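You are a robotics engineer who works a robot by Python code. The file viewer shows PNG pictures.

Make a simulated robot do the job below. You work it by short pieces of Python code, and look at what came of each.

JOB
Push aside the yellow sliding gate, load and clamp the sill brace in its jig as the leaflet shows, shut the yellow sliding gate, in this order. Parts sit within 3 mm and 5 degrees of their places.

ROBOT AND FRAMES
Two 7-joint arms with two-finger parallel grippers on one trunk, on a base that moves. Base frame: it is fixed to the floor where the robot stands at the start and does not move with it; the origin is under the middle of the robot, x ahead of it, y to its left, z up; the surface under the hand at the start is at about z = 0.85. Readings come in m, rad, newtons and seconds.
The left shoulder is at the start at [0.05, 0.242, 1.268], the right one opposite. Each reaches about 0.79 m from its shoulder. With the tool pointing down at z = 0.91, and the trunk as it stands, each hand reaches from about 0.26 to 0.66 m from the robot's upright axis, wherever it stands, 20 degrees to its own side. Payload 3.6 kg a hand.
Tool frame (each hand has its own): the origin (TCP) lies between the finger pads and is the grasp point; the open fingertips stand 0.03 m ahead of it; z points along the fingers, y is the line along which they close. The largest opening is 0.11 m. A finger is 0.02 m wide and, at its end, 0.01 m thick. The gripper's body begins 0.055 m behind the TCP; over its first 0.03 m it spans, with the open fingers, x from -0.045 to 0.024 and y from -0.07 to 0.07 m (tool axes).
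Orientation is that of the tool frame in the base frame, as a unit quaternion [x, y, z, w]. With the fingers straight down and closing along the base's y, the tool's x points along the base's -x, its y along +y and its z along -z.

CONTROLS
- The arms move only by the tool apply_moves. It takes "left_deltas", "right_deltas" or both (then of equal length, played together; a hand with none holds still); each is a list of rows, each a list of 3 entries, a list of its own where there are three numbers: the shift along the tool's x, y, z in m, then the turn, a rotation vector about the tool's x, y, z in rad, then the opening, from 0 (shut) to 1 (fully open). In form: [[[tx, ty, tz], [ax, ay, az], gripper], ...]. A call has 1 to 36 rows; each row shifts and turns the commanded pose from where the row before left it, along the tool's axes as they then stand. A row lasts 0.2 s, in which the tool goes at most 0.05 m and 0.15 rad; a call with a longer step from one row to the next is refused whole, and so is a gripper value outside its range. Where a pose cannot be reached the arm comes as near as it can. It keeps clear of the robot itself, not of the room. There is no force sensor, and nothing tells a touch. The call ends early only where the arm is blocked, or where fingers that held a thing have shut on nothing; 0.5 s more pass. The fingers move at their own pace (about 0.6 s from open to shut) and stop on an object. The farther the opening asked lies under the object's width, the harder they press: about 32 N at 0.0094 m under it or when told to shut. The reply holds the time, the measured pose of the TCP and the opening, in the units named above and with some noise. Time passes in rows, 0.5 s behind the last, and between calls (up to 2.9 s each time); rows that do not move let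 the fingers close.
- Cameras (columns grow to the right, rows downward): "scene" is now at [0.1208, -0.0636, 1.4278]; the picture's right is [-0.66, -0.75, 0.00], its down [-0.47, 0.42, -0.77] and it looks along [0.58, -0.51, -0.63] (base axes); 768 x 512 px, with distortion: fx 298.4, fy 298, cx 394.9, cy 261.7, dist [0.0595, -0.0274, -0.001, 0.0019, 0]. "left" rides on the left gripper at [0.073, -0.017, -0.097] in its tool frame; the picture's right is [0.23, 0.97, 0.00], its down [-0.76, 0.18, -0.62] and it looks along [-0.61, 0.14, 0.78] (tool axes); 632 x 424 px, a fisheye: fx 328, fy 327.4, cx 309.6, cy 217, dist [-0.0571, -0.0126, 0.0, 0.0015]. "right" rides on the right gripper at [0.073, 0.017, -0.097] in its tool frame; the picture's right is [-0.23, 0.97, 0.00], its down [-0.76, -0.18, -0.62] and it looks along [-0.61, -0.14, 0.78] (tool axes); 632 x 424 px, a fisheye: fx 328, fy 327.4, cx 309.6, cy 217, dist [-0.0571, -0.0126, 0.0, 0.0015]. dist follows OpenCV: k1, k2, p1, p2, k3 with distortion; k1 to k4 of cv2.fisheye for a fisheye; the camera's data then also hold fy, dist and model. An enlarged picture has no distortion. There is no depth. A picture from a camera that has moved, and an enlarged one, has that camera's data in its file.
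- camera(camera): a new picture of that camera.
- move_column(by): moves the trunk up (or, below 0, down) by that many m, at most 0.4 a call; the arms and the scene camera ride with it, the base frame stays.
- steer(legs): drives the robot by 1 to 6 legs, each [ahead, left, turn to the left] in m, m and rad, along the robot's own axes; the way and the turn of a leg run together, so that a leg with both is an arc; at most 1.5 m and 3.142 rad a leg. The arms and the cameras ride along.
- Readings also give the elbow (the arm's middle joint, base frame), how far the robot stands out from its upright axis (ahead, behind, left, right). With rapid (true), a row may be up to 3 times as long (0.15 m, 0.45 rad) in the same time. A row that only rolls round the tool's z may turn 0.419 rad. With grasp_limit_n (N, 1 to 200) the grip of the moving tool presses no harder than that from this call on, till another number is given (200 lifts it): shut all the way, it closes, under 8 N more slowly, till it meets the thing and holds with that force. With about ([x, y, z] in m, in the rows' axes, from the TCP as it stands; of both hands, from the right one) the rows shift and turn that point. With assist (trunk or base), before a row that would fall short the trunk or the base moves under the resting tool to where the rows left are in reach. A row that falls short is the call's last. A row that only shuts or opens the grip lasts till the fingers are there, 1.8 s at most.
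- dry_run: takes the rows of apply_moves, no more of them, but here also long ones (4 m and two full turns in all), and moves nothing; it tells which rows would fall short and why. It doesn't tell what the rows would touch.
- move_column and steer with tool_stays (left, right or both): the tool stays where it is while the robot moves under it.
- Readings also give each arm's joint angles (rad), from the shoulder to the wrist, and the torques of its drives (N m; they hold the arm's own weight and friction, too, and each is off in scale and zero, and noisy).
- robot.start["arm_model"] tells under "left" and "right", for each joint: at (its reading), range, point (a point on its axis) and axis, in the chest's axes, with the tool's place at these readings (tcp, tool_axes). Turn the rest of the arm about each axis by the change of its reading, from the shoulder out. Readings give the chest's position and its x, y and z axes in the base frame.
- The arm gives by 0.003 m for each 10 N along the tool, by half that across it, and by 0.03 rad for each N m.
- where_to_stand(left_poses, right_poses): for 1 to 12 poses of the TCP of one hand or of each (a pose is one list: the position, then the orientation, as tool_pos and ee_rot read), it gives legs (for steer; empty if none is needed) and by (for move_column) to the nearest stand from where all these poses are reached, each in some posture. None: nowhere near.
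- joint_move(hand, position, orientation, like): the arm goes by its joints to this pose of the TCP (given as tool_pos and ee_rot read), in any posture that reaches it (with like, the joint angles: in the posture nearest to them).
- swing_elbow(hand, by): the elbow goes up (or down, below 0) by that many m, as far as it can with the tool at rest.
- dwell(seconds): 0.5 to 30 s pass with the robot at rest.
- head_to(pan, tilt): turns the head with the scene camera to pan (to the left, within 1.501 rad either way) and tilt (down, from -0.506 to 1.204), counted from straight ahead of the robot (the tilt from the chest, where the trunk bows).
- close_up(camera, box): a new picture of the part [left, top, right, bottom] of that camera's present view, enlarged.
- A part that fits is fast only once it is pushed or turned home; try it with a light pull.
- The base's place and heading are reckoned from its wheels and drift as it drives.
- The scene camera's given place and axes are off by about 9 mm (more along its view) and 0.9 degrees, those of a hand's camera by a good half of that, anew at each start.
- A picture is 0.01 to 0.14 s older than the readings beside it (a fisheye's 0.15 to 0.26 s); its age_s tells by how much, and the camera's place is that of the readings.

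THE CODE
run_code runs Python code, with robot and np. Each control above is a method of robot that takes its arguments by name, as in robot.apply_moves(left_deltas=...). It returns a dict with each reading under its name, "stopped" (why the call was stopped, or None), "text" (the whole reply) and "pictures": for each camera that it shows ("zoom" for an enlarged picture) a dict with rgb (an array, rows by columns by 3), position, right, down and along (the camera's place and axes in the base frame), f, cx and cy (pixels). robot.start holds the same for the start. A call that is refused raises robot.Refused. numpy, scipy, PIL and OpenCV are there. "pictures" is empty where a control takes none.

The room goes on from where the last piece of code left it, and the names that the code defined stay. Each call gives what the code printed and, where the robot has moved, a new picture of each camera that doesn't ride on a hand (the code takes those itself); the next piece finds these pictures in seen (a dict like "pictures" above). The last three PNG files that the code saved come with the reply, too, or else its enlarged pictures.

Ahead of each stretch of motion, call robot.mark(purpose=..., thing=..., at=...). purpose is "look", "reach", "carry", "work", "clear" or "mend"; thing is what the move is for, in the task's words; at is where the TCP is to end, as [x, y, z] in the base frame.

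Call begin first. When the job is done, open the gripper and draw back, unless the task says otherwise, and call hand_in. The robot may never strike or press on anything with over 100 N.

Request:
begin()

```text
The code runs in /workdir/runs/start0.
clock: 0.0
left_tool_pos: [0.4625, -0.0612, 1.3102]
left_ee_rot: [0.0, 1.0, 0.0, 0.0]
left_finger_gap: 0.1101
left_joint angles: [2.171, -0.119, -1.581, 0.939, 2.861, -2.276, 1.937]
left_joint torques: [11.57, 2.29, 5.42, -2.91, 0.09, 0.08, 0.15]
left_elbow: [0.3144, 0.1786, 1.4204]
right_tool_pos: [0.3459, -0.4609, 1.2809]
right_ee_rot: [0.0, 1.0, 0.0, -0.001]
right_finger_gap: 0.11
right_joint angles: [0.194, 2.318, -0.079, 1.796, 2.861, -1.773, 0.663]
right_joint torques: [6.72, 10.25, 4.68, -3.88, -0.02, 0.02, 0.04]
right_elbow: [0.0548, -0.4719, 1.4824]
trunk travel left (down, up): [-0.383, 0.38]
robot x, y, heading: [0.0017, 0.0002, 0.0]
stands out: [0.519, 0.27, 0.301, 0.542]
chest position: [0.0291, 0.0006, 1.27]
chest axes: [[0.9965, 0.0, -0.0837], [0.0, 1.0, 0.0002], [0.0837, -0.0002, 0.9965]]
head pan, tilt: [-0.724, 0.684]
at 0 s; pictures: scene
```

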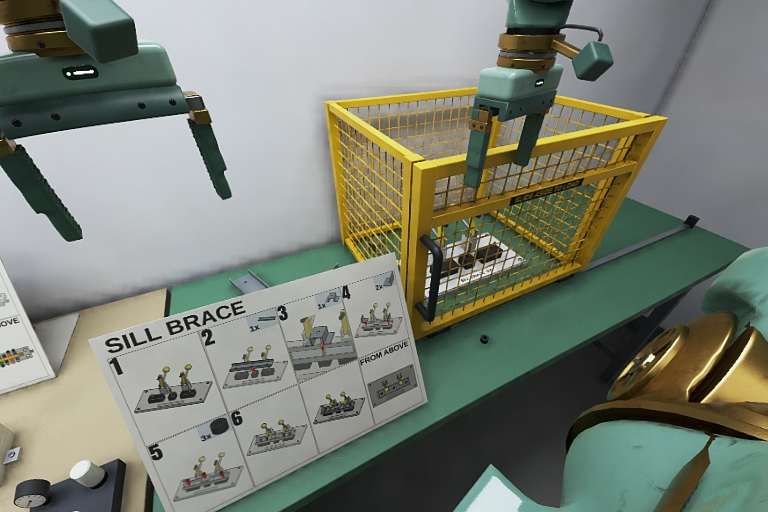

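```python
from PIL import Image
import cv2
print(robot.start.keys())
print(robot.start['arm_model'])
def save(p,name):
    Image.fromarray(np.asarray(p['rgb']).astype(np.uint8)).save(name)
r=robot.close_up(camera='scene',box=[80,240,440,512]); print(r['text']); save(r['pictures']['zoom'],'a.png')
print({k:v for k,v in r['pictures']['zoom'].items() if k!='rgb'}, r['pictures']['zoom']['rgb'].shape)
r=robot.camera(camera='left'); save(r['pictures']['left'],'b.png')
r=robot.camera(camera='right'); save(r['pictures']['right'],'c.png')
print({k:v for k,v in r['pictures']['right'].items() if k!='rgb'})
```

```text
dict_keys(['stopped', 'text', 'clock', 'left_tool_pos', 'left_ee_rot', 'left_finger_gap', 'left_joint angles', 'left_joint torques', 'left_elbow', 'right_tool_pos', 'right_ee_rot', 'right_finger_gap', 'right_joint angles', 'right_joint torques', 'right_elbow', 'trunk travel left (down, up)', 'robot x, y, heading', 'stands out', 'chest position', 'chest axes', 'head pan, tilt', 'pictures', 'arm_model'])
{'left': {'at': [2.17084, -0.11886, -1.58092, 0.93846, 2.8599, -2.27539, 1.93644], 'range': [[-1.15192, 2.96706], [-0.40143, 2.56563], [-2.56563, 2.56563], [0.03491, 2.51327], [-2.86234, 2.86234], [-2.86234, 2.86234], [-3.00197, 3.00197]], 'point': [[0.0195, 0.174, 0.0002], [0.0195, 0.242, 0.0002], [0.0961, 0.2309, 0.0527], [0.2724, 0.1761, 0.173], [0.331, 0.1102, 0.2125], [0.4113, -0.0604, 0.2656], [0.4159, -0.0604, 0.2108]], 'axis': [[0.0, -1.0, 0.0002], [-0.565, 0.0002, 0.8251], [-0.8192, 0.1185, -0.5611], [0.566, 0.0099, -0.8243], [-0.4099, 0.8709, -0.271], [-0.848, 0.3091, 0.4305], [-0.0838, 0.0003, 0.9965]], 'slides': [False, False, False, False, False, False, False], 'tcp': [0.4272, -0.0605, 0.0763], 'tool_axes': [[-0.9965, -0.0008, -0.0838], [-0.0008, 1.0, -0.0004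], [0.0838, -0.0003, -0.9965]]}, 'right': {'at': [0.19373, 2.31832, -0.07767, 1.79629, 2.8599, -1.77291, 0.66235], 'range': [[-1.15192, 2.96706], [-0.40143, 2.56563], [-2.56563, 2.56563], [0.03491, 2.51327], [-2.86234, 2.86234], [-2.86234, 2.86234], [-3.00197, 3.00197]], 'point': [[0.0195, -0.1734, 0.0003], [0.0195, -0.2414, 0.0003], [0.0072, -0.31, 0.0627], [0.0074, -0.4717, 0.2124], [0.1017, -0.4825, 0.2308], [0.2962, -0.4605, 0.2276], [0.3009, -0.4605, 0.1728]], 'axis': [[0.0, -1.0, 0.0002], [-0.9812, 0.0, -0.1929], [-0.1311, -0.7332, 0.6672], [-0.0648, 0.6779, 0.7323], [0.9935, 0.1125, -0.0162], [0.5733, -0.6825, -0.4534], [0.084, -0.0003, -0.9965]], 'slides': [False, False, False, False, False, False, False], 'tcp': [0.3122, -0.4606, 0.0383], 'tool_axes': [[-0.9965, -0.0009, -0.084], [-0.0008, 1.0, -0.0004], [0.084, -0.0003, -0.9965]]}}
1.90 times; it has an f, cx and cy of its own
{'position': array([ 0.1208, -0.0636,  1.4278]), 'right': array([-6.632e-01, -7.484e-01,  1.000e-04]), 'down': array([-0.4735,  0.4194, -0.7745]), 'along': array([ 0.5797, -0.5137, -0.6325]), 'f': 567.0, 'cx': 637.3, 'cy': 41.0, 'age_s': 0.017} (512, 768, 3)
{'position': array([ 0.2726, -0.4451,  1.3777]), 'right': array([2.265e-01, 9.740e-01, 6.000e-04]), 'down': array([ 0.7619, -0.1775,  0.6229]), 'along': array([ 0.6069, -0.1406, -0.7823]), 'f': 328.0, 'cx': 309.6, 'cy': 217.0, 'fy': 327.4, 'dist': array([-0.0571, -0.0126,  0.    ,  0.0015]), 'model': 'fisheye', 'age_s': 0.207}
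at 0 s; pictures: a.png, b.png, c.png
```

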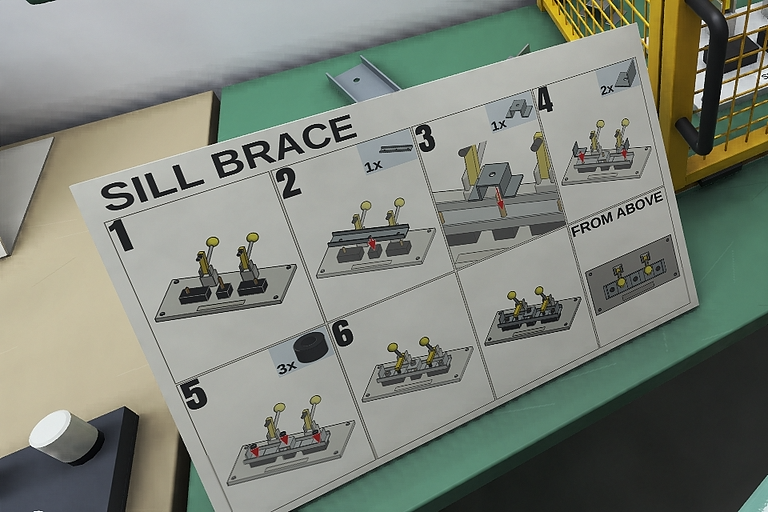

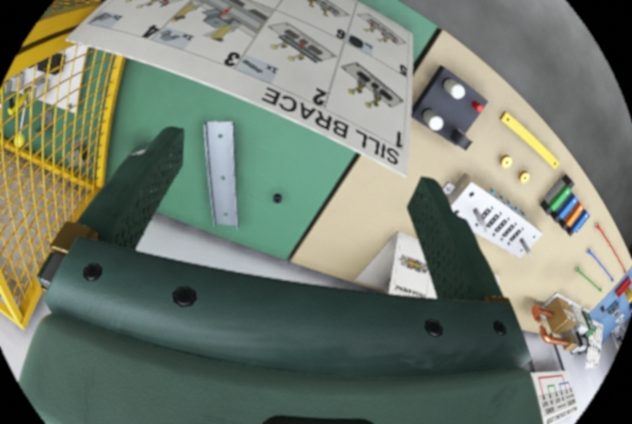

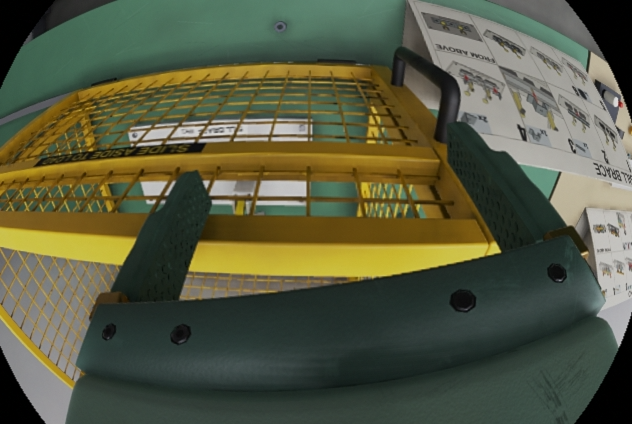

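```python
def zoom(cam,box,name=None):
    r=robot.close_up(camera=cam,box=list(box)); p=r['pictures']['zoom']
    if name: save(p,name)
    return p
zoom('scene',[105,330,233,425],'a.png')
zoom('scene',[195,295,323,400],'b.png')
zoom('scene',[265,280,393,385],'c.png')
```

```text
at 0 s; pictures: a.png, b.png, c.png
```

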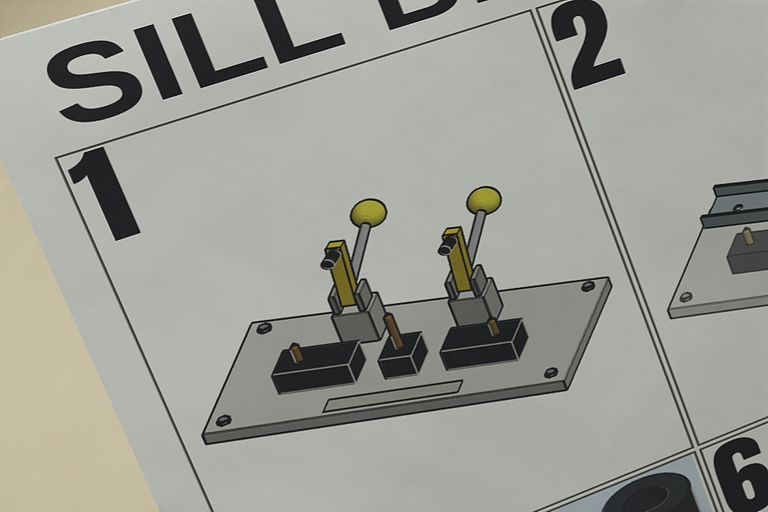

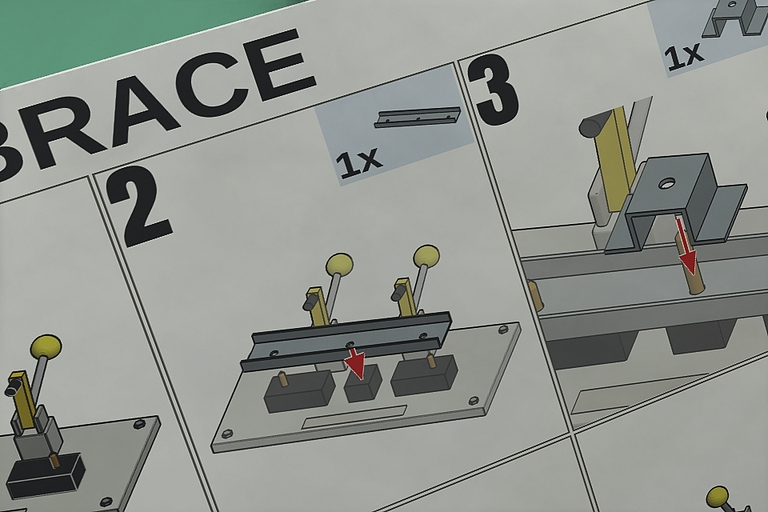

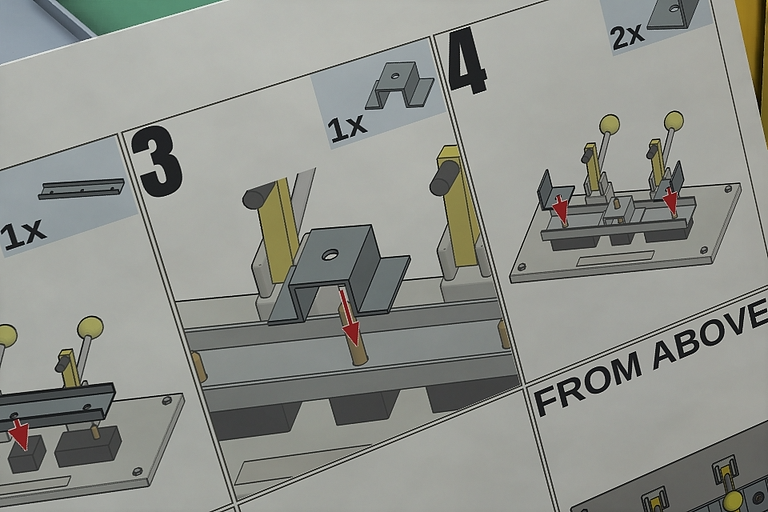

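```python
zoom('scene',[325,265,425,345],'a.png')
zoom('scene',[145,405,273,505],'b.png')
zoom('scene',[345,335,435,415],'c.png')
```

```text
at 0 s; pictures: a.png, b.png, c.png
```

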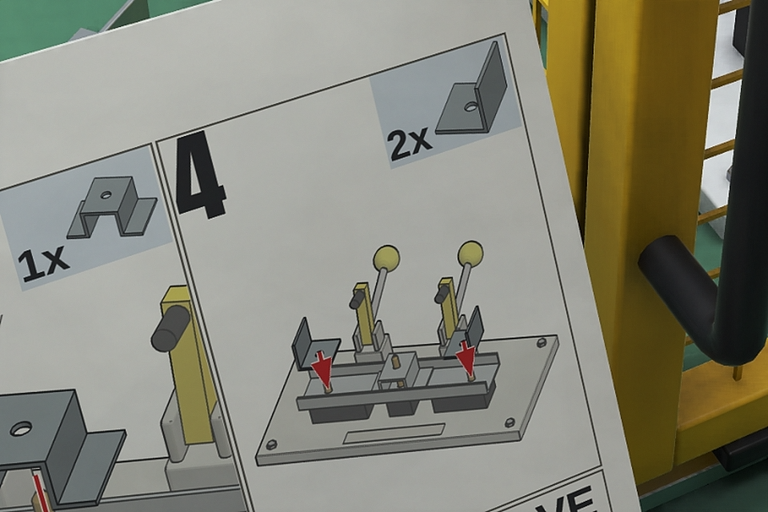

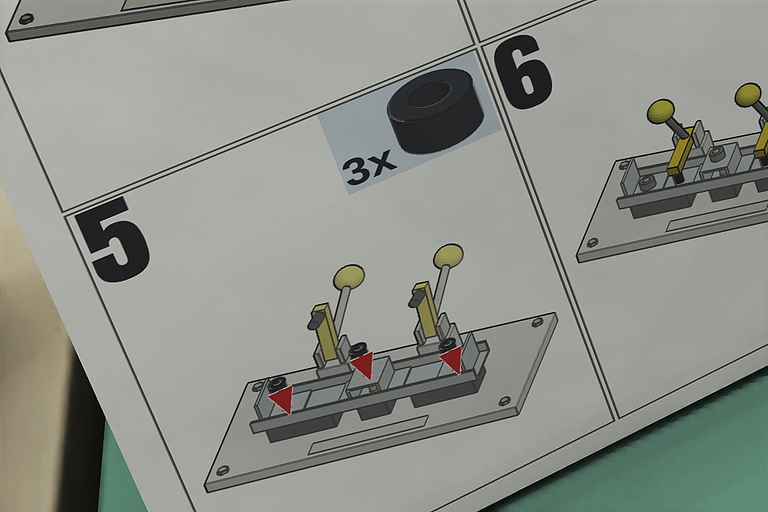

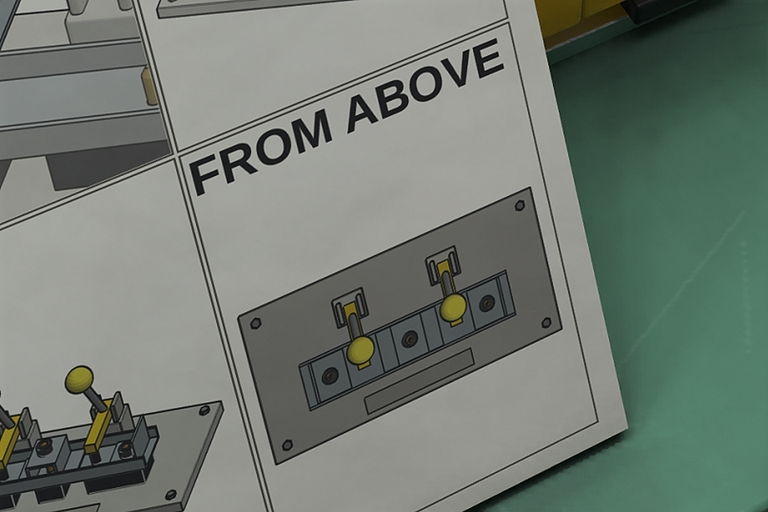

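```python
zoom('scene',[230,395,320,465],'a.png')
zoom('scene',[295,370,385,440],'b.png')
zoom('scene',[400,150,640,350],'c.png')
```

```text
at 0 s; pictures: a.png, b.png, c.png
```

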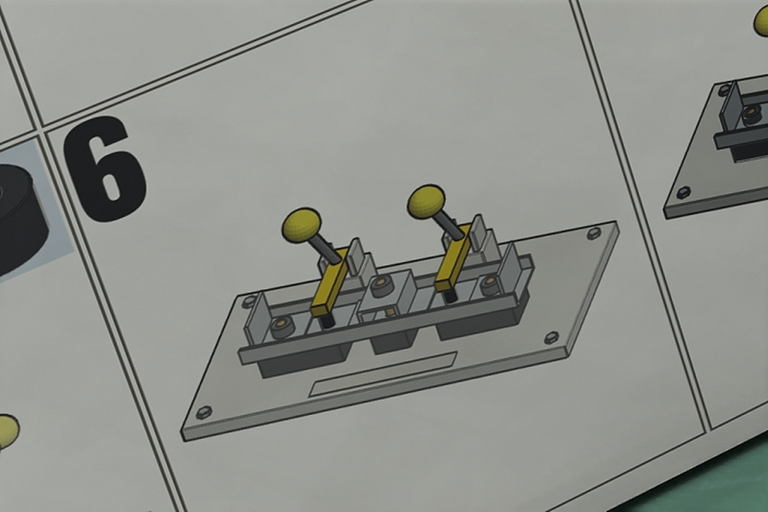

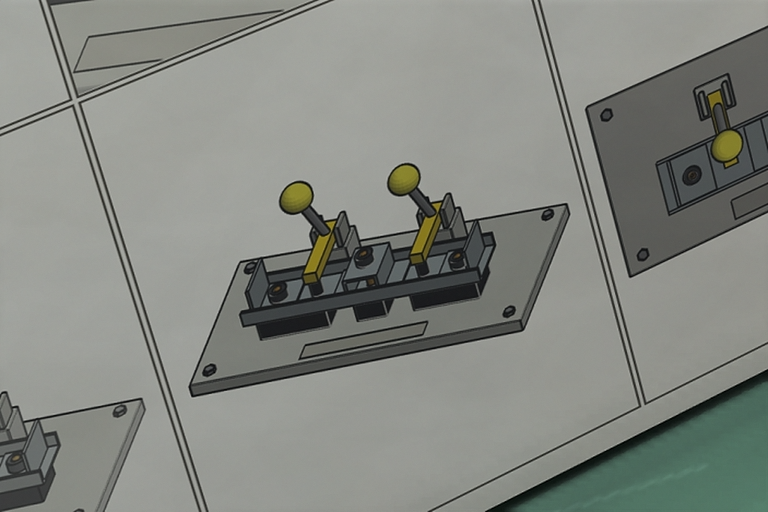

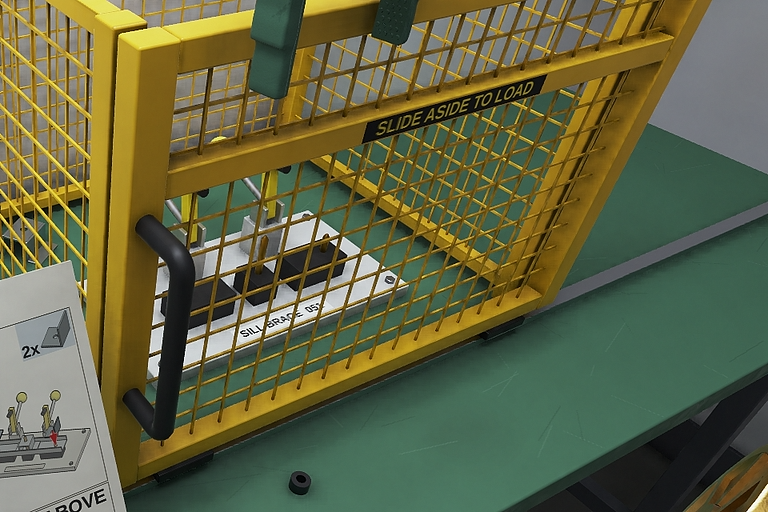

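```python
def ray(p,u,v):
    f=p['f']; fy=p.get('fy',f)
    K=np.array([[f,0,p['cx']],[0,fy,p['cy']],[0,0,1.]])
    pt=np.array([[[u,v]]],float)
    if 'dist' in p and p.get('model')=='fisheye':
        x,y=cv2.fisheye.undistortPoints(pt,K,np.array(p['dist'],float).reshape(4,1))[0,0]
    elif 'dist' in p:
        x,y=cv2.undistortPoints(pt,K,np.array(p['dist'],float))[0,0]
    else:
        x,y=(u-p['cx'])/f,(v-p['cy'])/fy
    d=x*np.array(p['right'])+y*np.array(p['down'])+np.array(p['along'])
    return np.array(p['position']),d/np.linalg.norm(d)
def onz(p,u,v,z):
    o,d=ray(p,u,v); return o+d*(z-o[2])/d[2]
def onax(p,u,v,ax,val):
    o,d=ray(p,u,v); return o+d*(val-o[ax])/d[ax]
def tri(obs):
    A=np.zeros((3,3));b=np.zeros(3);rs=[]
    for p,u,v in obs:
        o,d=ray(p,u,v);M=np.eye(3)-np.outer(d,d);A+=M;b+=M@o;rs.append((o,d))
    X=np.linalg.solve(A,b)
    return X,[float(np.linalg.norm(np.cross(X-o,d))) for o,d in rs]
def proj(p,X):
    X=np.atleast_2d(np.array(X,float))-np.array(p['position'])
    c=np.stack([X@np.array(p['right']),X@np.array(p['down']),X@np.array(p['along'])],1)
    f=p['f']; fy=p.get('fy',f)
    K=np.array([[f,0,p['cx']],[0,fy,p['cy']],[0,0,1.]])
    if 'dist' in p and p.get('model')=='fisheye':
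        uv=cv2.fisheye.projectPoints(c.reshape(-1,1,3),np.zeros(3),np.zeros(3),K,np.array(p['dist'],float).reshape(4,1))[0]
    else:
        uv=cv2.projectPoints(c.reshape(-1,1,3),np.zeros(3),np.zeros(3),K,np.array(p.get('dist',np.zeros(5)),float))[0]
    return uv.reshape(-1,2)
np.set_printoptions(precision=4,suppress=True,linewidth=160)
S0=robot.camera(camera='scene')['pictures']['scene']
L0=robot.camera(camera='left')['pictures']['left']
R0=robot.camera(camera='right')['pictures']['right']
print({k:v for k,v in S0.items() if k!='rgb'})
Lz1=zoom('left',[90,60,330,260],'a.png')
Lz2=zoom('left',[0,20,160,260],'b.png')
Sz1=zoom('scene',[320,180,460,290],'c.png')
```

```text
{'position': array([ 0.1208, -0.0636,  1.4278]), 'right': array([-0.6632, -0.7484,  0.0001]), 'down': array([-0.4735,  0.4194, -0.7745]), 'along': array([ 0.5797, -0.5137, -0.6325]), 'f': 298.4, 'cx': 394.9, 'cy': 261.7, 'fy': 298.0, 'dist': array([ 0.0595, -0.0274, -0.001 ,  0.0019,  0.    ]), 'model': 'radial', 'age_s': 0.017}
at 0 s; pictures: a.png, b.png, c.png
```

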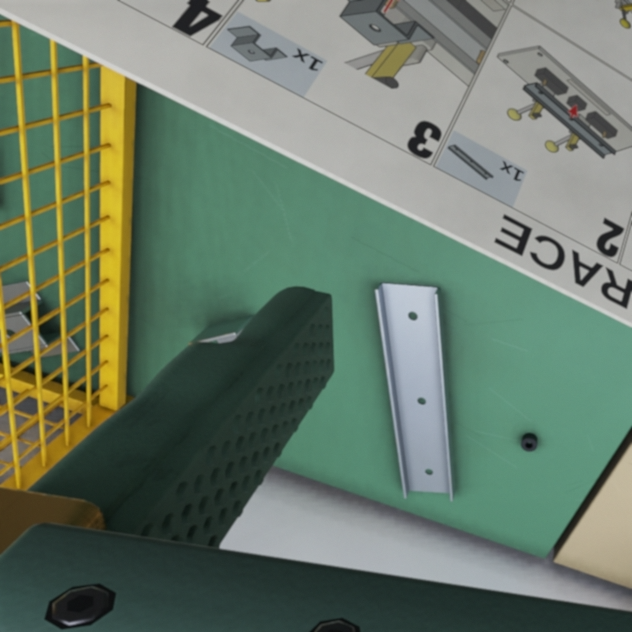

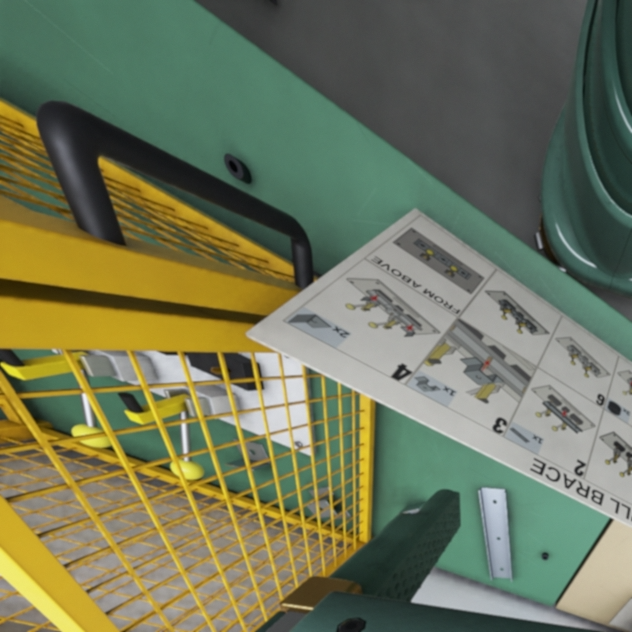

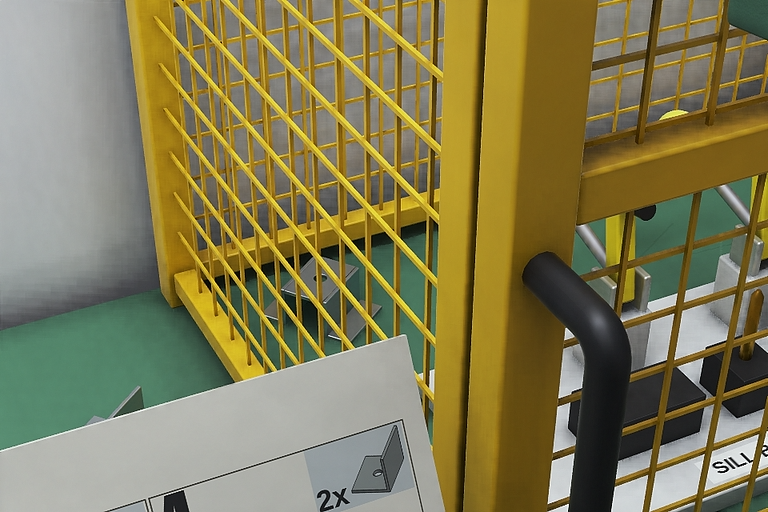

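```python
print('nut front', tri([(S0,484.5,338),(R0,281,27),(Lz2,236,166)]))
print('leaflet top right', tri([(S0,394.5,253),(Lz2,247,333)]))
print('leaflet bot right', tri([(S0,428,402),(Lz2,416,209)]))
print('leaflet top left', tri([(S0,89,340),(L0,407,175)]))
for n,(u,v) in dict(railend=(690,226),gate_br=(581,270),gate_bl=(417,340),backleft=(345,247),table_backleft=(170,288),table_front=(400,440),table_front2=(700,280),table_fr=(748,250),table_br=(628,198)).items():
    print(n,onz(S0,u,v,0.85))
for n,(u,v) in dict(h1=(412,316),h2=(421,401),h3=(429,472),nut=(529,442),angle=(222,336)).items():
    print(n,onz(Lz1,u,v,0.85))
Rz1=zoom('right',[120,90,340,230],'a.png')
Lz3=zoom('left',[20,70,130,180],'b.png')
Sz2=zoom('scene',[520,150,768,330],'c.png')
```

```text
nut front (array([ 0.3032, -0.4983,  0.8616]), [0.00449211919857008, 0.0024195146652894327, 0.006667067361314351])
leaflet top right (array([ 0.4352, -0.3435,  1.1074]), [0.0030970982220852213, 0.003097098222085176])
leaflet bot right (array([ 0.289 , -0.3024,  0.8475]), [0.00455691994948732, 0.0045569199494873425])
leaflet top left (array([0.535 , 0.062 , 1.1201]), [0.0008213419172799622, 0.0008213419172800303])
railend [ 0.1227 -1.4195  0.85  ]
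gate_br [ 0.2638 -0.9109  0.85  ]
gate_bl [ 0.4023 -0.3811  0.85  ]
backleft [ 0.8147 -0.4615  0.85  ]
table_backleft [ 0.9699 -0.0011  0.85  ]
table_front [ 0.2747 -0.2115  0.85  ]
table_front2 [ 0.0336 -1.1068  0.85  ]
table_fr [-0.0316 -1.3862  0.85  ]
table_br [ 0.3353 -1.4925  0.85  ]
h1 [ 0.6705 -0.1877  0.85  ]
h2 [ 0.7646 -0.1735  0.85  ]
h3 [ 0.859  -0.1588  0.85  ]
nut [ 0.7911 -0.0538  0.85  ]
angle [ 0.7337 -0.3678  0.85  ]
at 0 s; pictures: a.png, b.png, c.png
```

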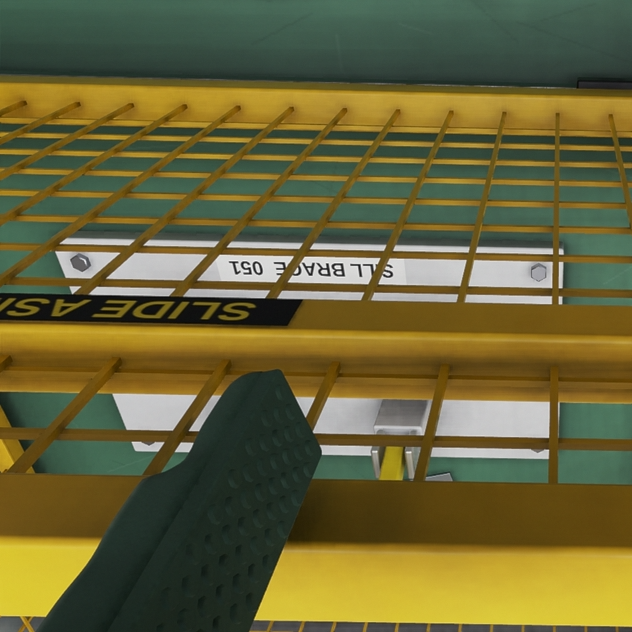

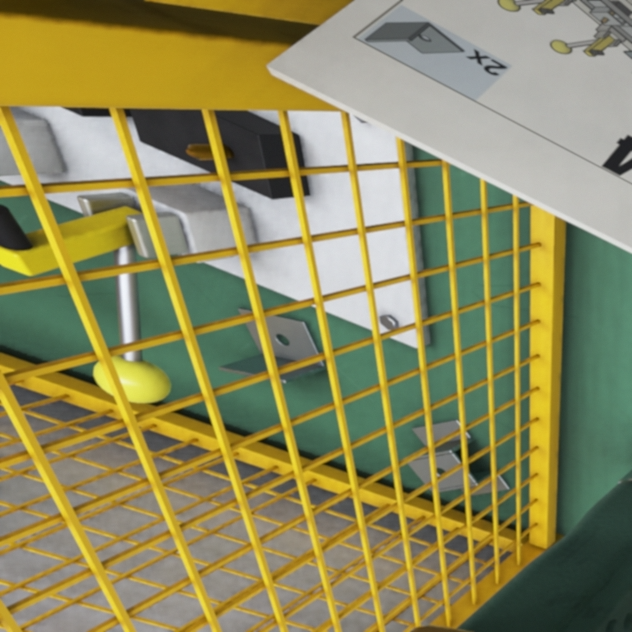

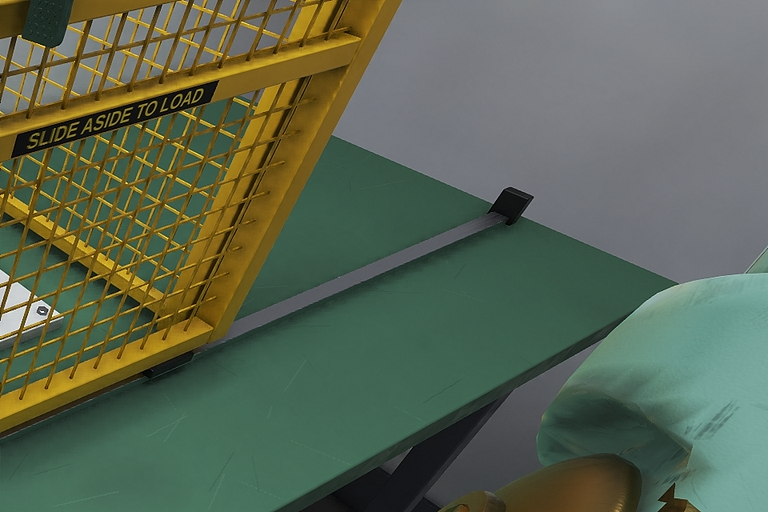

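```python
Rz2=zoom('right',[100,0,560,60],'a.png')
Lz4=zoom('left',[60,0,500,60],'b.png')
Sz3=zoom('scene',[310,70,680,350],'c.png')
for p in (Rz2,Lz4): print({k:v for k,v in p.items() if k!='rgb'})
```

```text
{'position': array([ 0.2726, -0.4451,  1.3777]), 'right': array([0.2265, 0.974 , 0.0006]), 'down': array([ 0.7619, -0.1775,  0.6229]), 'along': array([ 0.6069, -0.1406, -0.7823]), 'f': 247.8, 'cx': 259.5, 'cy': 531.3, 'age_s': 0.207}
{'position': array([ 0.3901, -0.0781,  1.4075]), 'right': array([-0.2266,  0.974 , -0.0004]), 'down': array([0.7613, 0.1773, 0.6238]), 'along': array([ 0.6077,  0.141 , -0.7816]), 'f': 264.9, 'cx': 394.8, 'cy': 558.2, 'age_s': 0.229}
at 0 s; pictures: a.png, b.png, c.png
```

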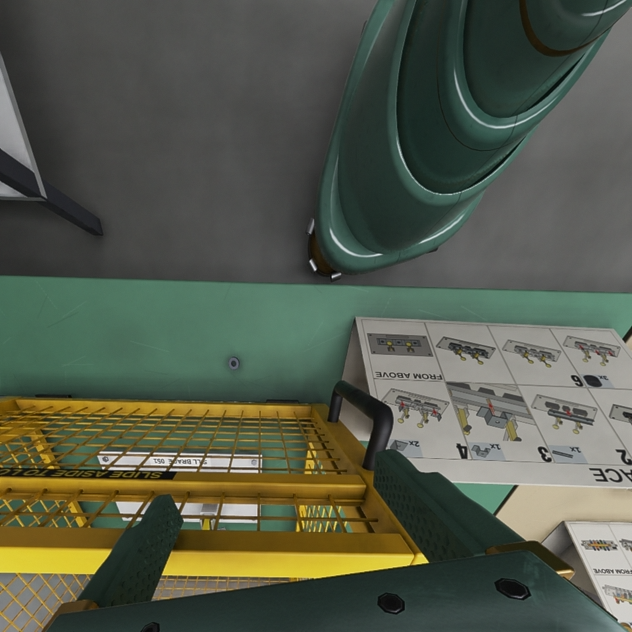

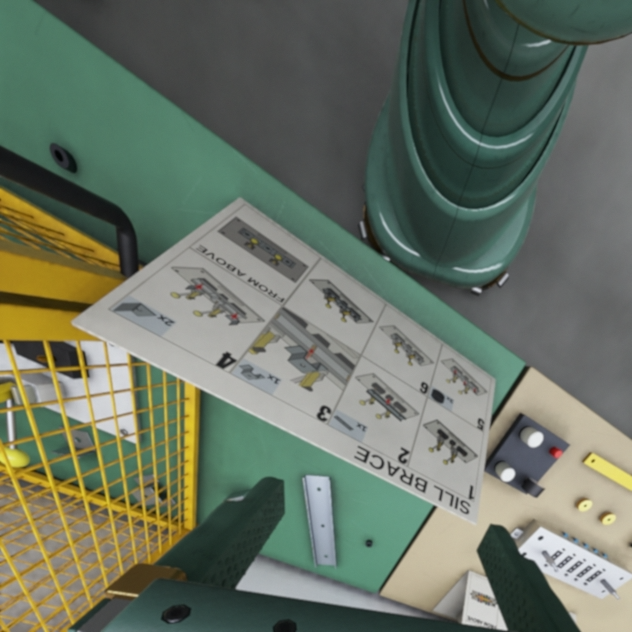

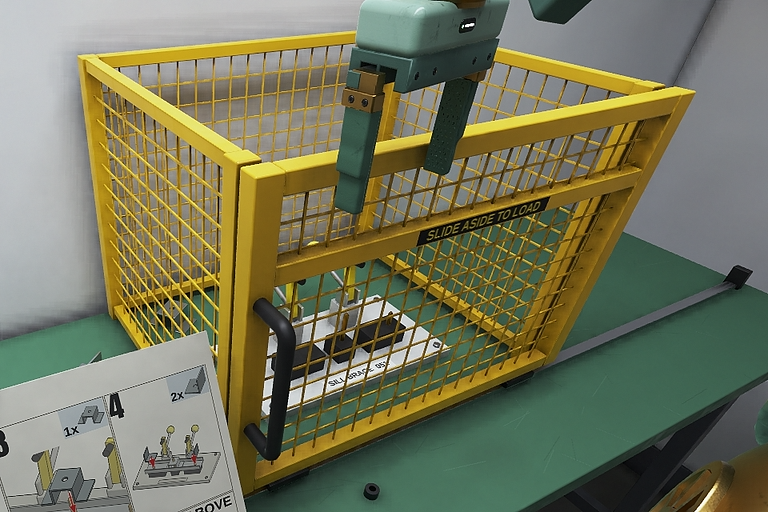

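```python
pts={}
pts['handle_top']=tri([(Sz3,259,305),(R0,443,137),(Lz2,100,240)])
pts['handle_bot']=tri([(Sz3,249,430),(R0,397,84)])
pts['handle_topcorner']=tri([(Sz3,285,330),(R0,450,88),(Lz2,66,126)])
pts['handle_botcorner']=tri([(Sz3,271,453),(R0,401,52),(Lz2,299,230)])
pts['gate_top_left_front']=tri([(Sz3,254,178),(R0,490,241)])
pts['cage_backleft_top']=tri([(Sz3,79,56),(L0,23,328)])
pts['plate_fr']=tri([(Sz3,451,348),(Rz1,54,249)])
for k,v in pts.items(): print(k,v)
a=onz(Rz2,0,276,.85);b=onz(Rz2,630,293,.85);print(a,b,np.degrees(np.arctan2(*(b-a)[:2])))
a=onz(Lz4,5,0,.85);b=onz(Lz4,525,365,.85);print(a,b,np.degrees(np.arctan2(*(b-a)[:2])))
a=onz(Sz2,620,318,.85);b=onz(S0,290,476,.85);print(a,b,np.degrees(np.arctan2(*(b-a)[:2])))
a=onz(Sz2,505,222,.855);b=onz(Sz2,225,338,.855);print(a,b,np.degrees(np.arctan2(*(b-a)[:2])))
print('leg',onz(Rz2,100,232,0))
print('wheel',tri([(Rz2,325,268),(Lz4,372,245)]))
print('base front',onax(Lz4,440,283,1,0.0), onz(Lz4,440,283,0.25))
```

```text
handle_top (array([ 0.3948, -0.366 ,  1.1521]), [0.00470204940320777, 0.0035239325099350976, 0.007406691229696317])
handle_bot (array([ 0.3925, -0.3628,  0.9892]), [0.0012814141217491577, 0.0012814141217491718])
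handle_topcorner (array([ 0.3537, -0.356 ,  1.1503]), [0.0025149421400160496, 0.0026458887619297696, 0.0046928479958028855])
handle_botcorner (array([ 0.3521, -0.3545,  0.9975]), [0.0026947337420308295, 0.002082084417887697, 0.00447140698735055])
gate_top_left_front (array([ 0.4088, -0.3686,  1.2569]), [0.0010628063973097792, 0.001062806397309952])
cage_backleft_top (array([ 0.8673, -0.4914,  1.2592]), [0.001426867261974214, 0.0014268672619744038])
plate_fr (array([ 0.392 , -0.8461,  0.841 ]), [0.003672320887157077, 0.0036723208871571925])
[ 0.1188 -0.8072  0.85  ] [0.354  0.1231 0.85  ] 14.186513095178478
[ 0.2137 -0.5213  0.85  ] [0.3635 0.143  0.85  ] 12.712657858005842
[-0.0073 -1.2724  0.85  ] [ 0.3541 -0.0444  0.85  ] 16.396656791970504
[ 0.1218 -1.3953  0.855 ] [ 0.2551 -0.9184  0.855 ] 15.621311706094387
leg [-0.1395 -0.9415  0.    ]
wheel (array([ 0.1641, -0.1976,  0.1966]), [0.008562657998634586, 0.008562657998634626])
base front [0.2492 0.     0.4997] [0.2105 0.0215 0.25  ]
at 0 s; pictures: none, as the robot has not moved
```

```python
from scipy.spatial.transform import Rotation as Rot, Slerp
for uv in [(440,248),(480,205),(520,150),(570,90),(610,32),(630,12)]: print(onax(Rz2,*uv,1,0.0))
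Rz3=zoom('right',[300,0,632,10],'a.png')
print({k:v for k,v in Rz3.items() if k in('f','cx','cy')})
TH=np.radians(-15)
U=np.array([np.cos(TH),np.sin(TH),0]);V=np.array([-np.sin(TH),np.cos(TH),0]);Z=np.array([0,0,1.])
def W(u,v,z): return U*u+V*v+Z*z
def B(X): X=np.array(X); return np.stack([X@U,X@V,X@Z],-1)
def ori(yaw=0,tilt=0,roll=0):
    # yaw deg from bench u; tilt: fingers lean forward (about tool y); roll: about the horizontal forward axis
    return Rot.from_euler('z',TH+np.radians(yaw))*Rot.from_euler('x',np.radians(roll))*Rot.from_euler('y',-np.radians(tilt))*Rot.from_quat([0,1,0,0])
for n,p,o in [('hat',W(.85,-.35,.89),ori()),('hat t',W(.85,-.35,.89),ori(0,25)),('jig',W(.66,-.54,.92),ori()),('chan',W(.78,.03,.885),ori(24))]:
    for h in('left','right'):
        r=robot.where_to_stand(**{h+'_poses':[list(p)+list(o.as_quat())]}); print(n,h,r['text'])
for k,v in pts.items(): print(k,B(v[0]))
```

```text
[0.2154 0.     0.5161]
[0.1823 0.     0.6348]
[0.1466 0.     0.7079]
[0.124  0.     0.7748]
[ 0.1029 -0.      0.8093]
[ 0.1009 -0.      0.8273]
{'f': 289.9, 'cx': 10.2, 'cy': 621.5}
hat left legs: [[0.075, -0.375, 0.0], [0.0, 0.0, -1.047]]
by: -0.1
hat right legs: [[0.15, -0.225, 0.0], [0.0, 0.0, 0.262]]
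by: -0.1
hat t left legs: [[0.075, -0.45, 0.0], [0.0, 0.0, -0.524]]
by: -0.1
hat t right legs: [[0.15, -0.15, 0.0]]
by: -0.1
jig left legs: [[0.075, -0.675, 0.0]]
by: 0.0
jig right legs: [[0.15, -0.15, 0.0]]
by: 0.0
chan left legs: [[0.15, -0.15, 0.0], [0.0, 0.0, -0.524]]
by: -0.1
chan right legs: [[0.075, 0.0, 0.0], [0.0, 0.0, 0.524]]
by: -0.2
handle_top [ 0.4761 -0.2513  1.1521]
handle_bot [ 0.4731 -0.2489  0.9892]
handle_topcorner [ 0.4338 -0.2524  1.1503]
handle_botcorner [ 0.4318 -0.2513  0.9975]
gate_top_left_front [ 0.4903 -0.2503  1.2569]
cage_backleft_top [ 0.965  -0.2502  1.2592]
plate_fr [ 0.5976 -0.7158  0.841 ]
at 0 s; pictures: scene, a.png
```

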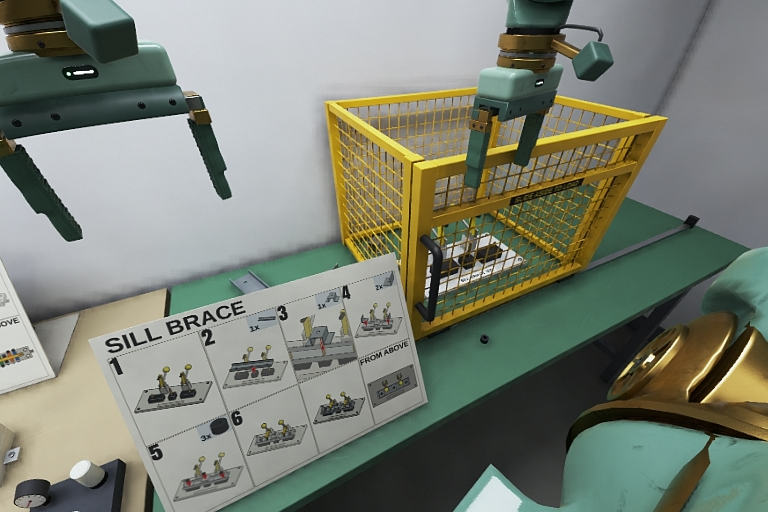

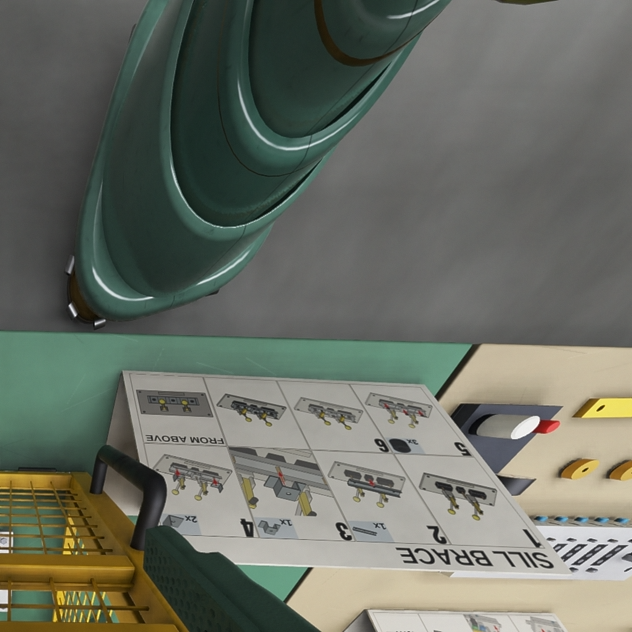

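```python
st=robot.start
def pose(r,h): return np.array(r[h+'_tool_pos']),Rot.from_quat(r[h+'_ee_rot'])
def draw(p,X,name=None,img=None,col=(255,0,0),lines=None):
    im=np.ascontiguousarray(p['rgb']).astype(np.uint8).copy() if img is None else img
    uv=proj(p,X)
    for u,v in uv:
        if abs(u)<5000 and abs(v)<5000: cv2.drawMarker(im,(int(round(u)),int(round(v))),col,cv2.MARKER_CROSS,9,1)
    for i,j in (lines or []):
        cv2.line(im,tuple(np.round(uv[i]*16).astype(int).tolist()),tuple(np.round(uv[j]*16).astype(int).tolist()),col,1,cv2.LINE_AA,4)
    if name: Image.fromarray(im).save(name)
    return im
P,Rr=pose(st,'right')
F=np.array([[x,y,z] for x in(-.01,.01) for y in(-.055,.055) for z in(0.03,0.0,-0.03)])
Rf1=zoom('right',[110,160,230,310]);draw(Rf1,P+Rr.apply(F),'a.png')
Rf2=zoom('right',[430,110,570,250]);draw(Rf2,P+Rr.apply(F),'b.png')
Sf=zoom('scene',[455,100,565,195]);draw(Sf,P+Rr.apply(F),'c.png')
```

```text
at 0 s; pictures: a.png, b.png, c.png
```

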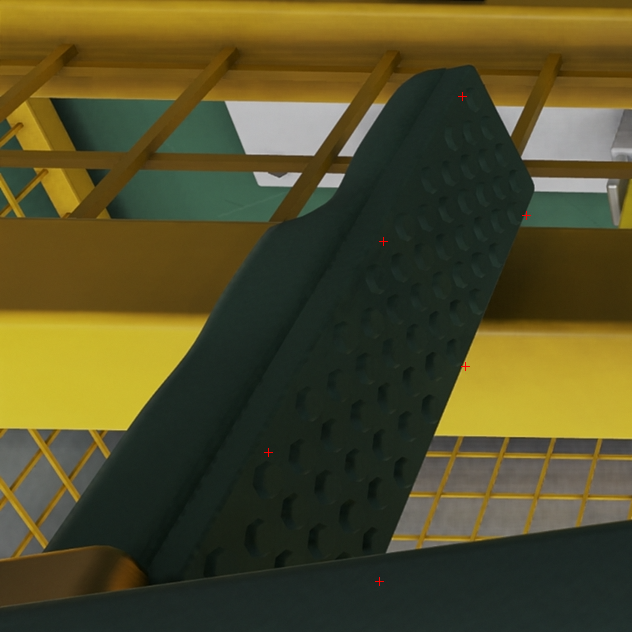

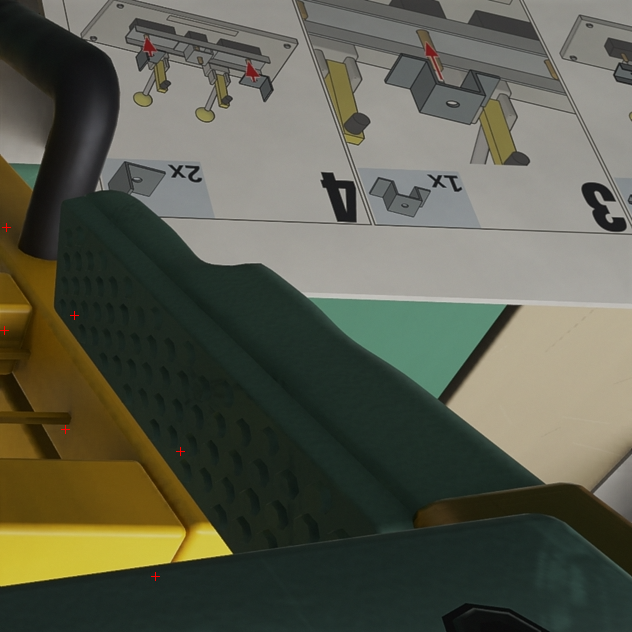

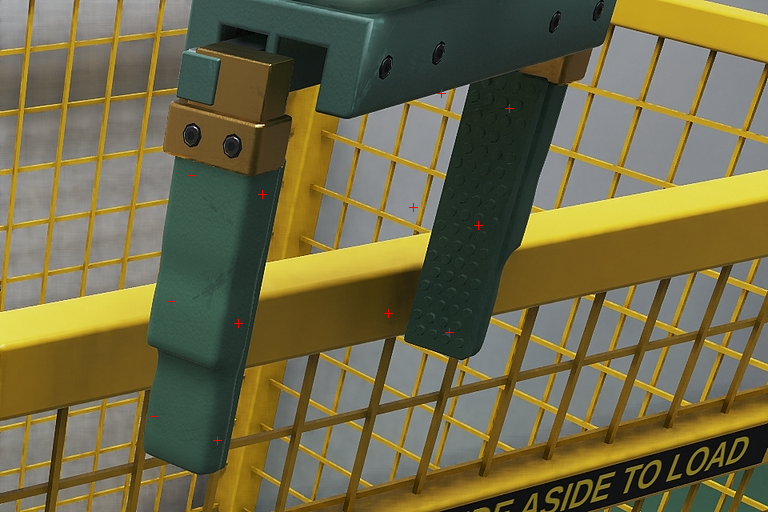

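```python
ST=dict(robot.start); CMD={h:pose(robot.start,h) for h in('left','right')}; GR={'left':1.0,'right':1.0}
STAND=0
def upd(r):
    for k,v in r.items():
        if k not in('pictures','text'): ST[k]=v
    return r
def samples(h,wps,smooth=2):
    # wps: (pos, rot, gap_m or None, speed m/s)
    p,R=CMD[h]; g=GR[h]; T=[0];Ps=[p];Rs=[R];Gs=[g]
    for w in wps:
        q,Q=np.array(w[0],float),w[1]; gg=Gs[-1] if len(w)<3 or w[2] is None else w[2]/0.11; sp=w[3] if len(w)>3 else 0.2
        dt=max(np.linalg.norm(q-Ps[-1])/sp,(Rs[-1].inv()*Q).magnitude()/0.68,0.05)
        T.append(T[-1]+dt);Ps.append(q);Rs.append(Q);Gs.append(gg)
    return np.array(T),np.array(Ps),Rot.concatenate(Rs),np.array(Gs)
def plan(h,wps,n=None,blend=0.4):
    T,Ps,Rs,Gs=samples(h,wps)
    n0=int(np.ceil((T[-1]+blend)/0.2-1e-9)); n=n or n0
    sl=Slerp(T,Rs); out=[]
    for i in range(1,n+1):
        t=i/n*(T[-1]+blend); ts=np.clip(np.linspace(t-blend,t,21),0,T[-1])
        p=np.array([np.interp(ts,T,Ps[:,k]).mean() for k in range(3)])
        out.append((p,sl(ts).mean(),float(np.clip(np.interp(ts,T,Gs).mean(),0,1))))
    return out
def torows(h,seq):
    p,R=CMD[h];rows=[]
    for q,Q,g in seq:
        rows.append([R.inv().apply(q-p).tolist(),(R.inv()*Q).as_rotvec().tolist(),g]);p,R=q,Q
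    return rows
def show(h):
    p,R=pose(ST,h);c,C=CMD[h]
    print(h,'uvz',B(p),'err mm',B(p-c)*1000,'rot err',B((R*C.inv()).as_rotvec()),'gap',ST[h+'_finger_gap'],'elbow',B(ST[h+'_elbow']),'\n  q',ST[h+'_joint angles'],'tau',ST[h+'_joint torques'],'chest',B(ST['chest position']),'t',ST['clock'])
def go(blend=0.4,kw={},**hw):
    n=max(len(plan(h,w,blend=blend)) for h,w in hw.items())
    seqs={h:plan(h,w,n,blend) for h,w in hw.items()}
    for i in range(0,n,36):
        r=upd(robot.apply_moves(**{h+'_deltas':torows(h,s[i:i+36]) for h,s in seqs.items()},**kw))
        for h,s in seqs.items():
            e=s[i:i+36][-1];CMD[h]=(e[0],e[1]);GR[h]=e[2]
        if r['stopped']:
            print('STOPPED',r['stopped'],r['text'])
            for h in seqs: show(h);CMD[h]=pose(ST,h)
            return r
    for h in hw: show(h)
    return r
def dry(h,wps,fine=False):
    seq=plan(h,wps) if fine else [(np.array(w[0]),w[1],GR[h]) for w in wps]
    r=robot.dry_run(**{h+'_deltas':torows(h,seq[:36])}); print(r['text']); return r
og=ori(0,25)
w1=[(W(.40,-.30,1.265),ori(0,15),0.06),(W(.408,-.252,1.215),og,0.05),(W(.433,-.252,1.158),og,0.05,0.08)]
r=dry('right',w1+[(W(.433,-.252-d,1.158),og) for d in (.1,.2,.3,.4,.45,.5,.52)])
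print(r.keys())
```

```text
right hand would fall short: row 10 (row 10: the arm is stretched; short by 0.006 m and 0.0 rad; the last pose is in reach with the trunk moved by 0.05 m; with assist the robot looks for a place from which the rows are in reach)
dict_keys(['stopped', 'text', 'right hand would fall short', 'pictures'])
at 0 s; pictures: scene
```

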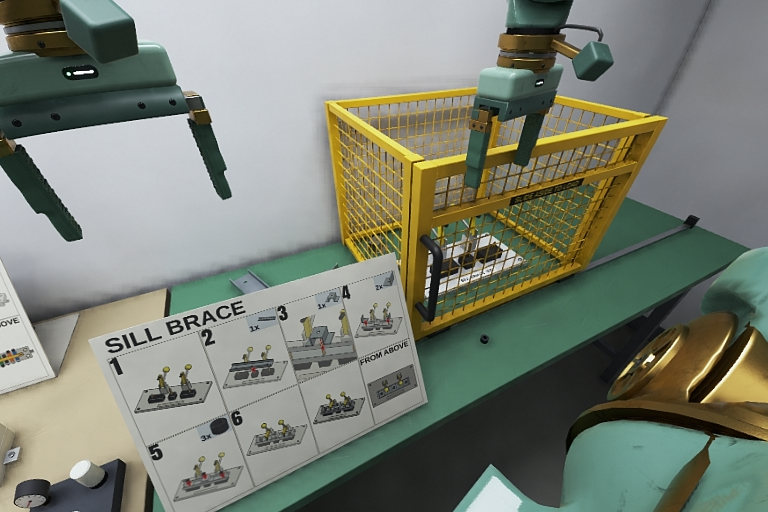

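```python
PIC={}
def reg(name,p,cam):
    p['cam']=cam;p['stand']=STAND;p['st']=dict(ST);PIC[name]=p;return p
for n in 'S0 Sz1 Sz2 Sz3 Sf'.split(): reg(n,globals()[n],'scene')
for n in 'L0 Lz1 Lz2 Lz3 Lz4'.split(): reg(n,globals()[n],'left')
for n in 'R0 Rz1 Rz2 Rz3 Rf1 Rf2'.split(): reg(n,globals()[n],'right')
def shot(name,cam,box=None,file=None):
    p=zoom(cam,[float(b) for b in box]) if box is not None else robot.camera(camera=cam)['pictures'][cam]
    if file: save(p,file)
    return reg(name,p,cam)
shot('Lf1','left',[100,110,220,250]);shot('Lf2','left',[390,165,520,300]);shot('Slf1','scene',[10,170,130,260]);shot('Slf2','scene',[160,80,280,210])
shot('Sj0','scene',[425,215,540,300]);shot('Sn0','scene',[420,295,548,380]);shot('Rn0','right',[230,0,335,70]);shot('Lc0','left',[170,110,300,240])
robot.mark(purpose='reach',thing='yellow sliding gate handle',at=W(.433,-.252,1.158).tolist())
r=go(right=[(W(.405,-.32,1.28),ori(8,10),0.08),(W(.408,-.252,1.215),og,0.05)])
shot('R1','right',file='a.png');shot('S1','scene',[350,150,500,290],'b.png')
```

```text
right uvz [ 0.4076 -0.2529  1.2138] err mm [-0.3516 -0.9106 -1.2   ] rot err [ 0.0024 -0.0044  0.0035] gap 0.0498 elbow [ 0.1353 -0.4539  1.4753] 
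  q [0.386, 2.311, -0.086, 2.494, 2.119, -1.112, 1.408] tau [4.48, 6.77, 3.2, -3.82, -0.42, 0.09, 0.02] chest [0.0284 0.0062 1.27  ] t 1.7
at 2 s; pictures: scene, a.png, b.png
```

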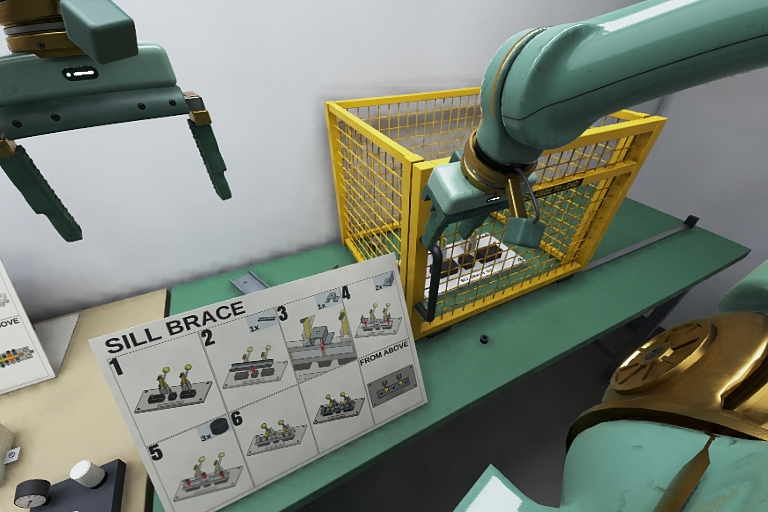

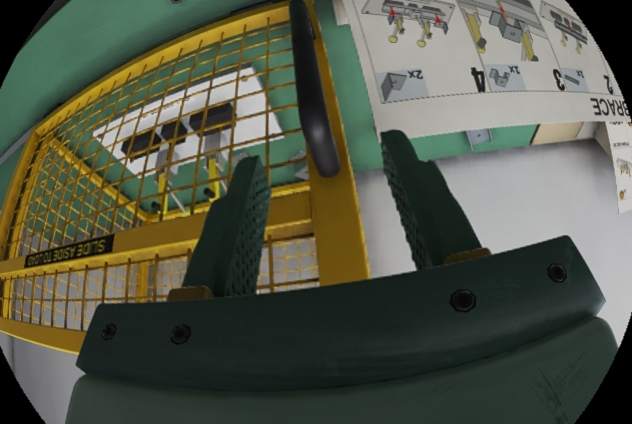

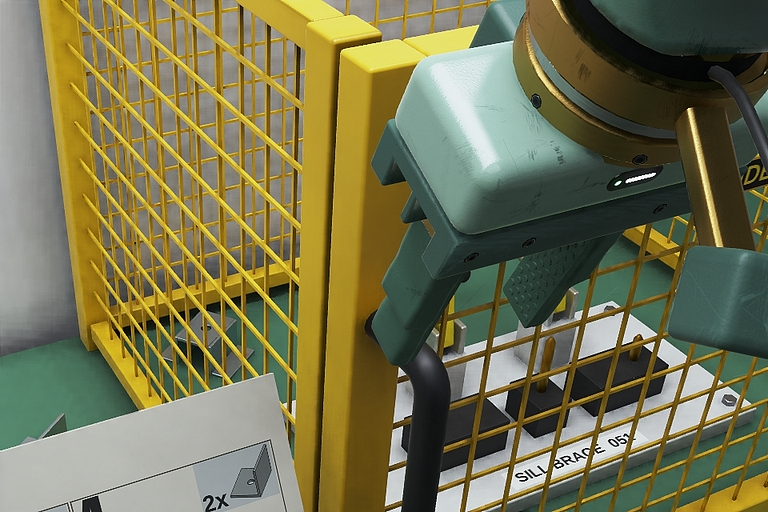

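```python
shot('R1j','right',[95,60,290,200],'a.png');shot('R1f','right',[225,110,425,230],'b.png');shot('R1l','right',[340,0,632,150],'c.png')
shot('R1n','right',[120,0,240,20])
```

```text
at 2 s; pictures: a.png, b.png, c.png
```

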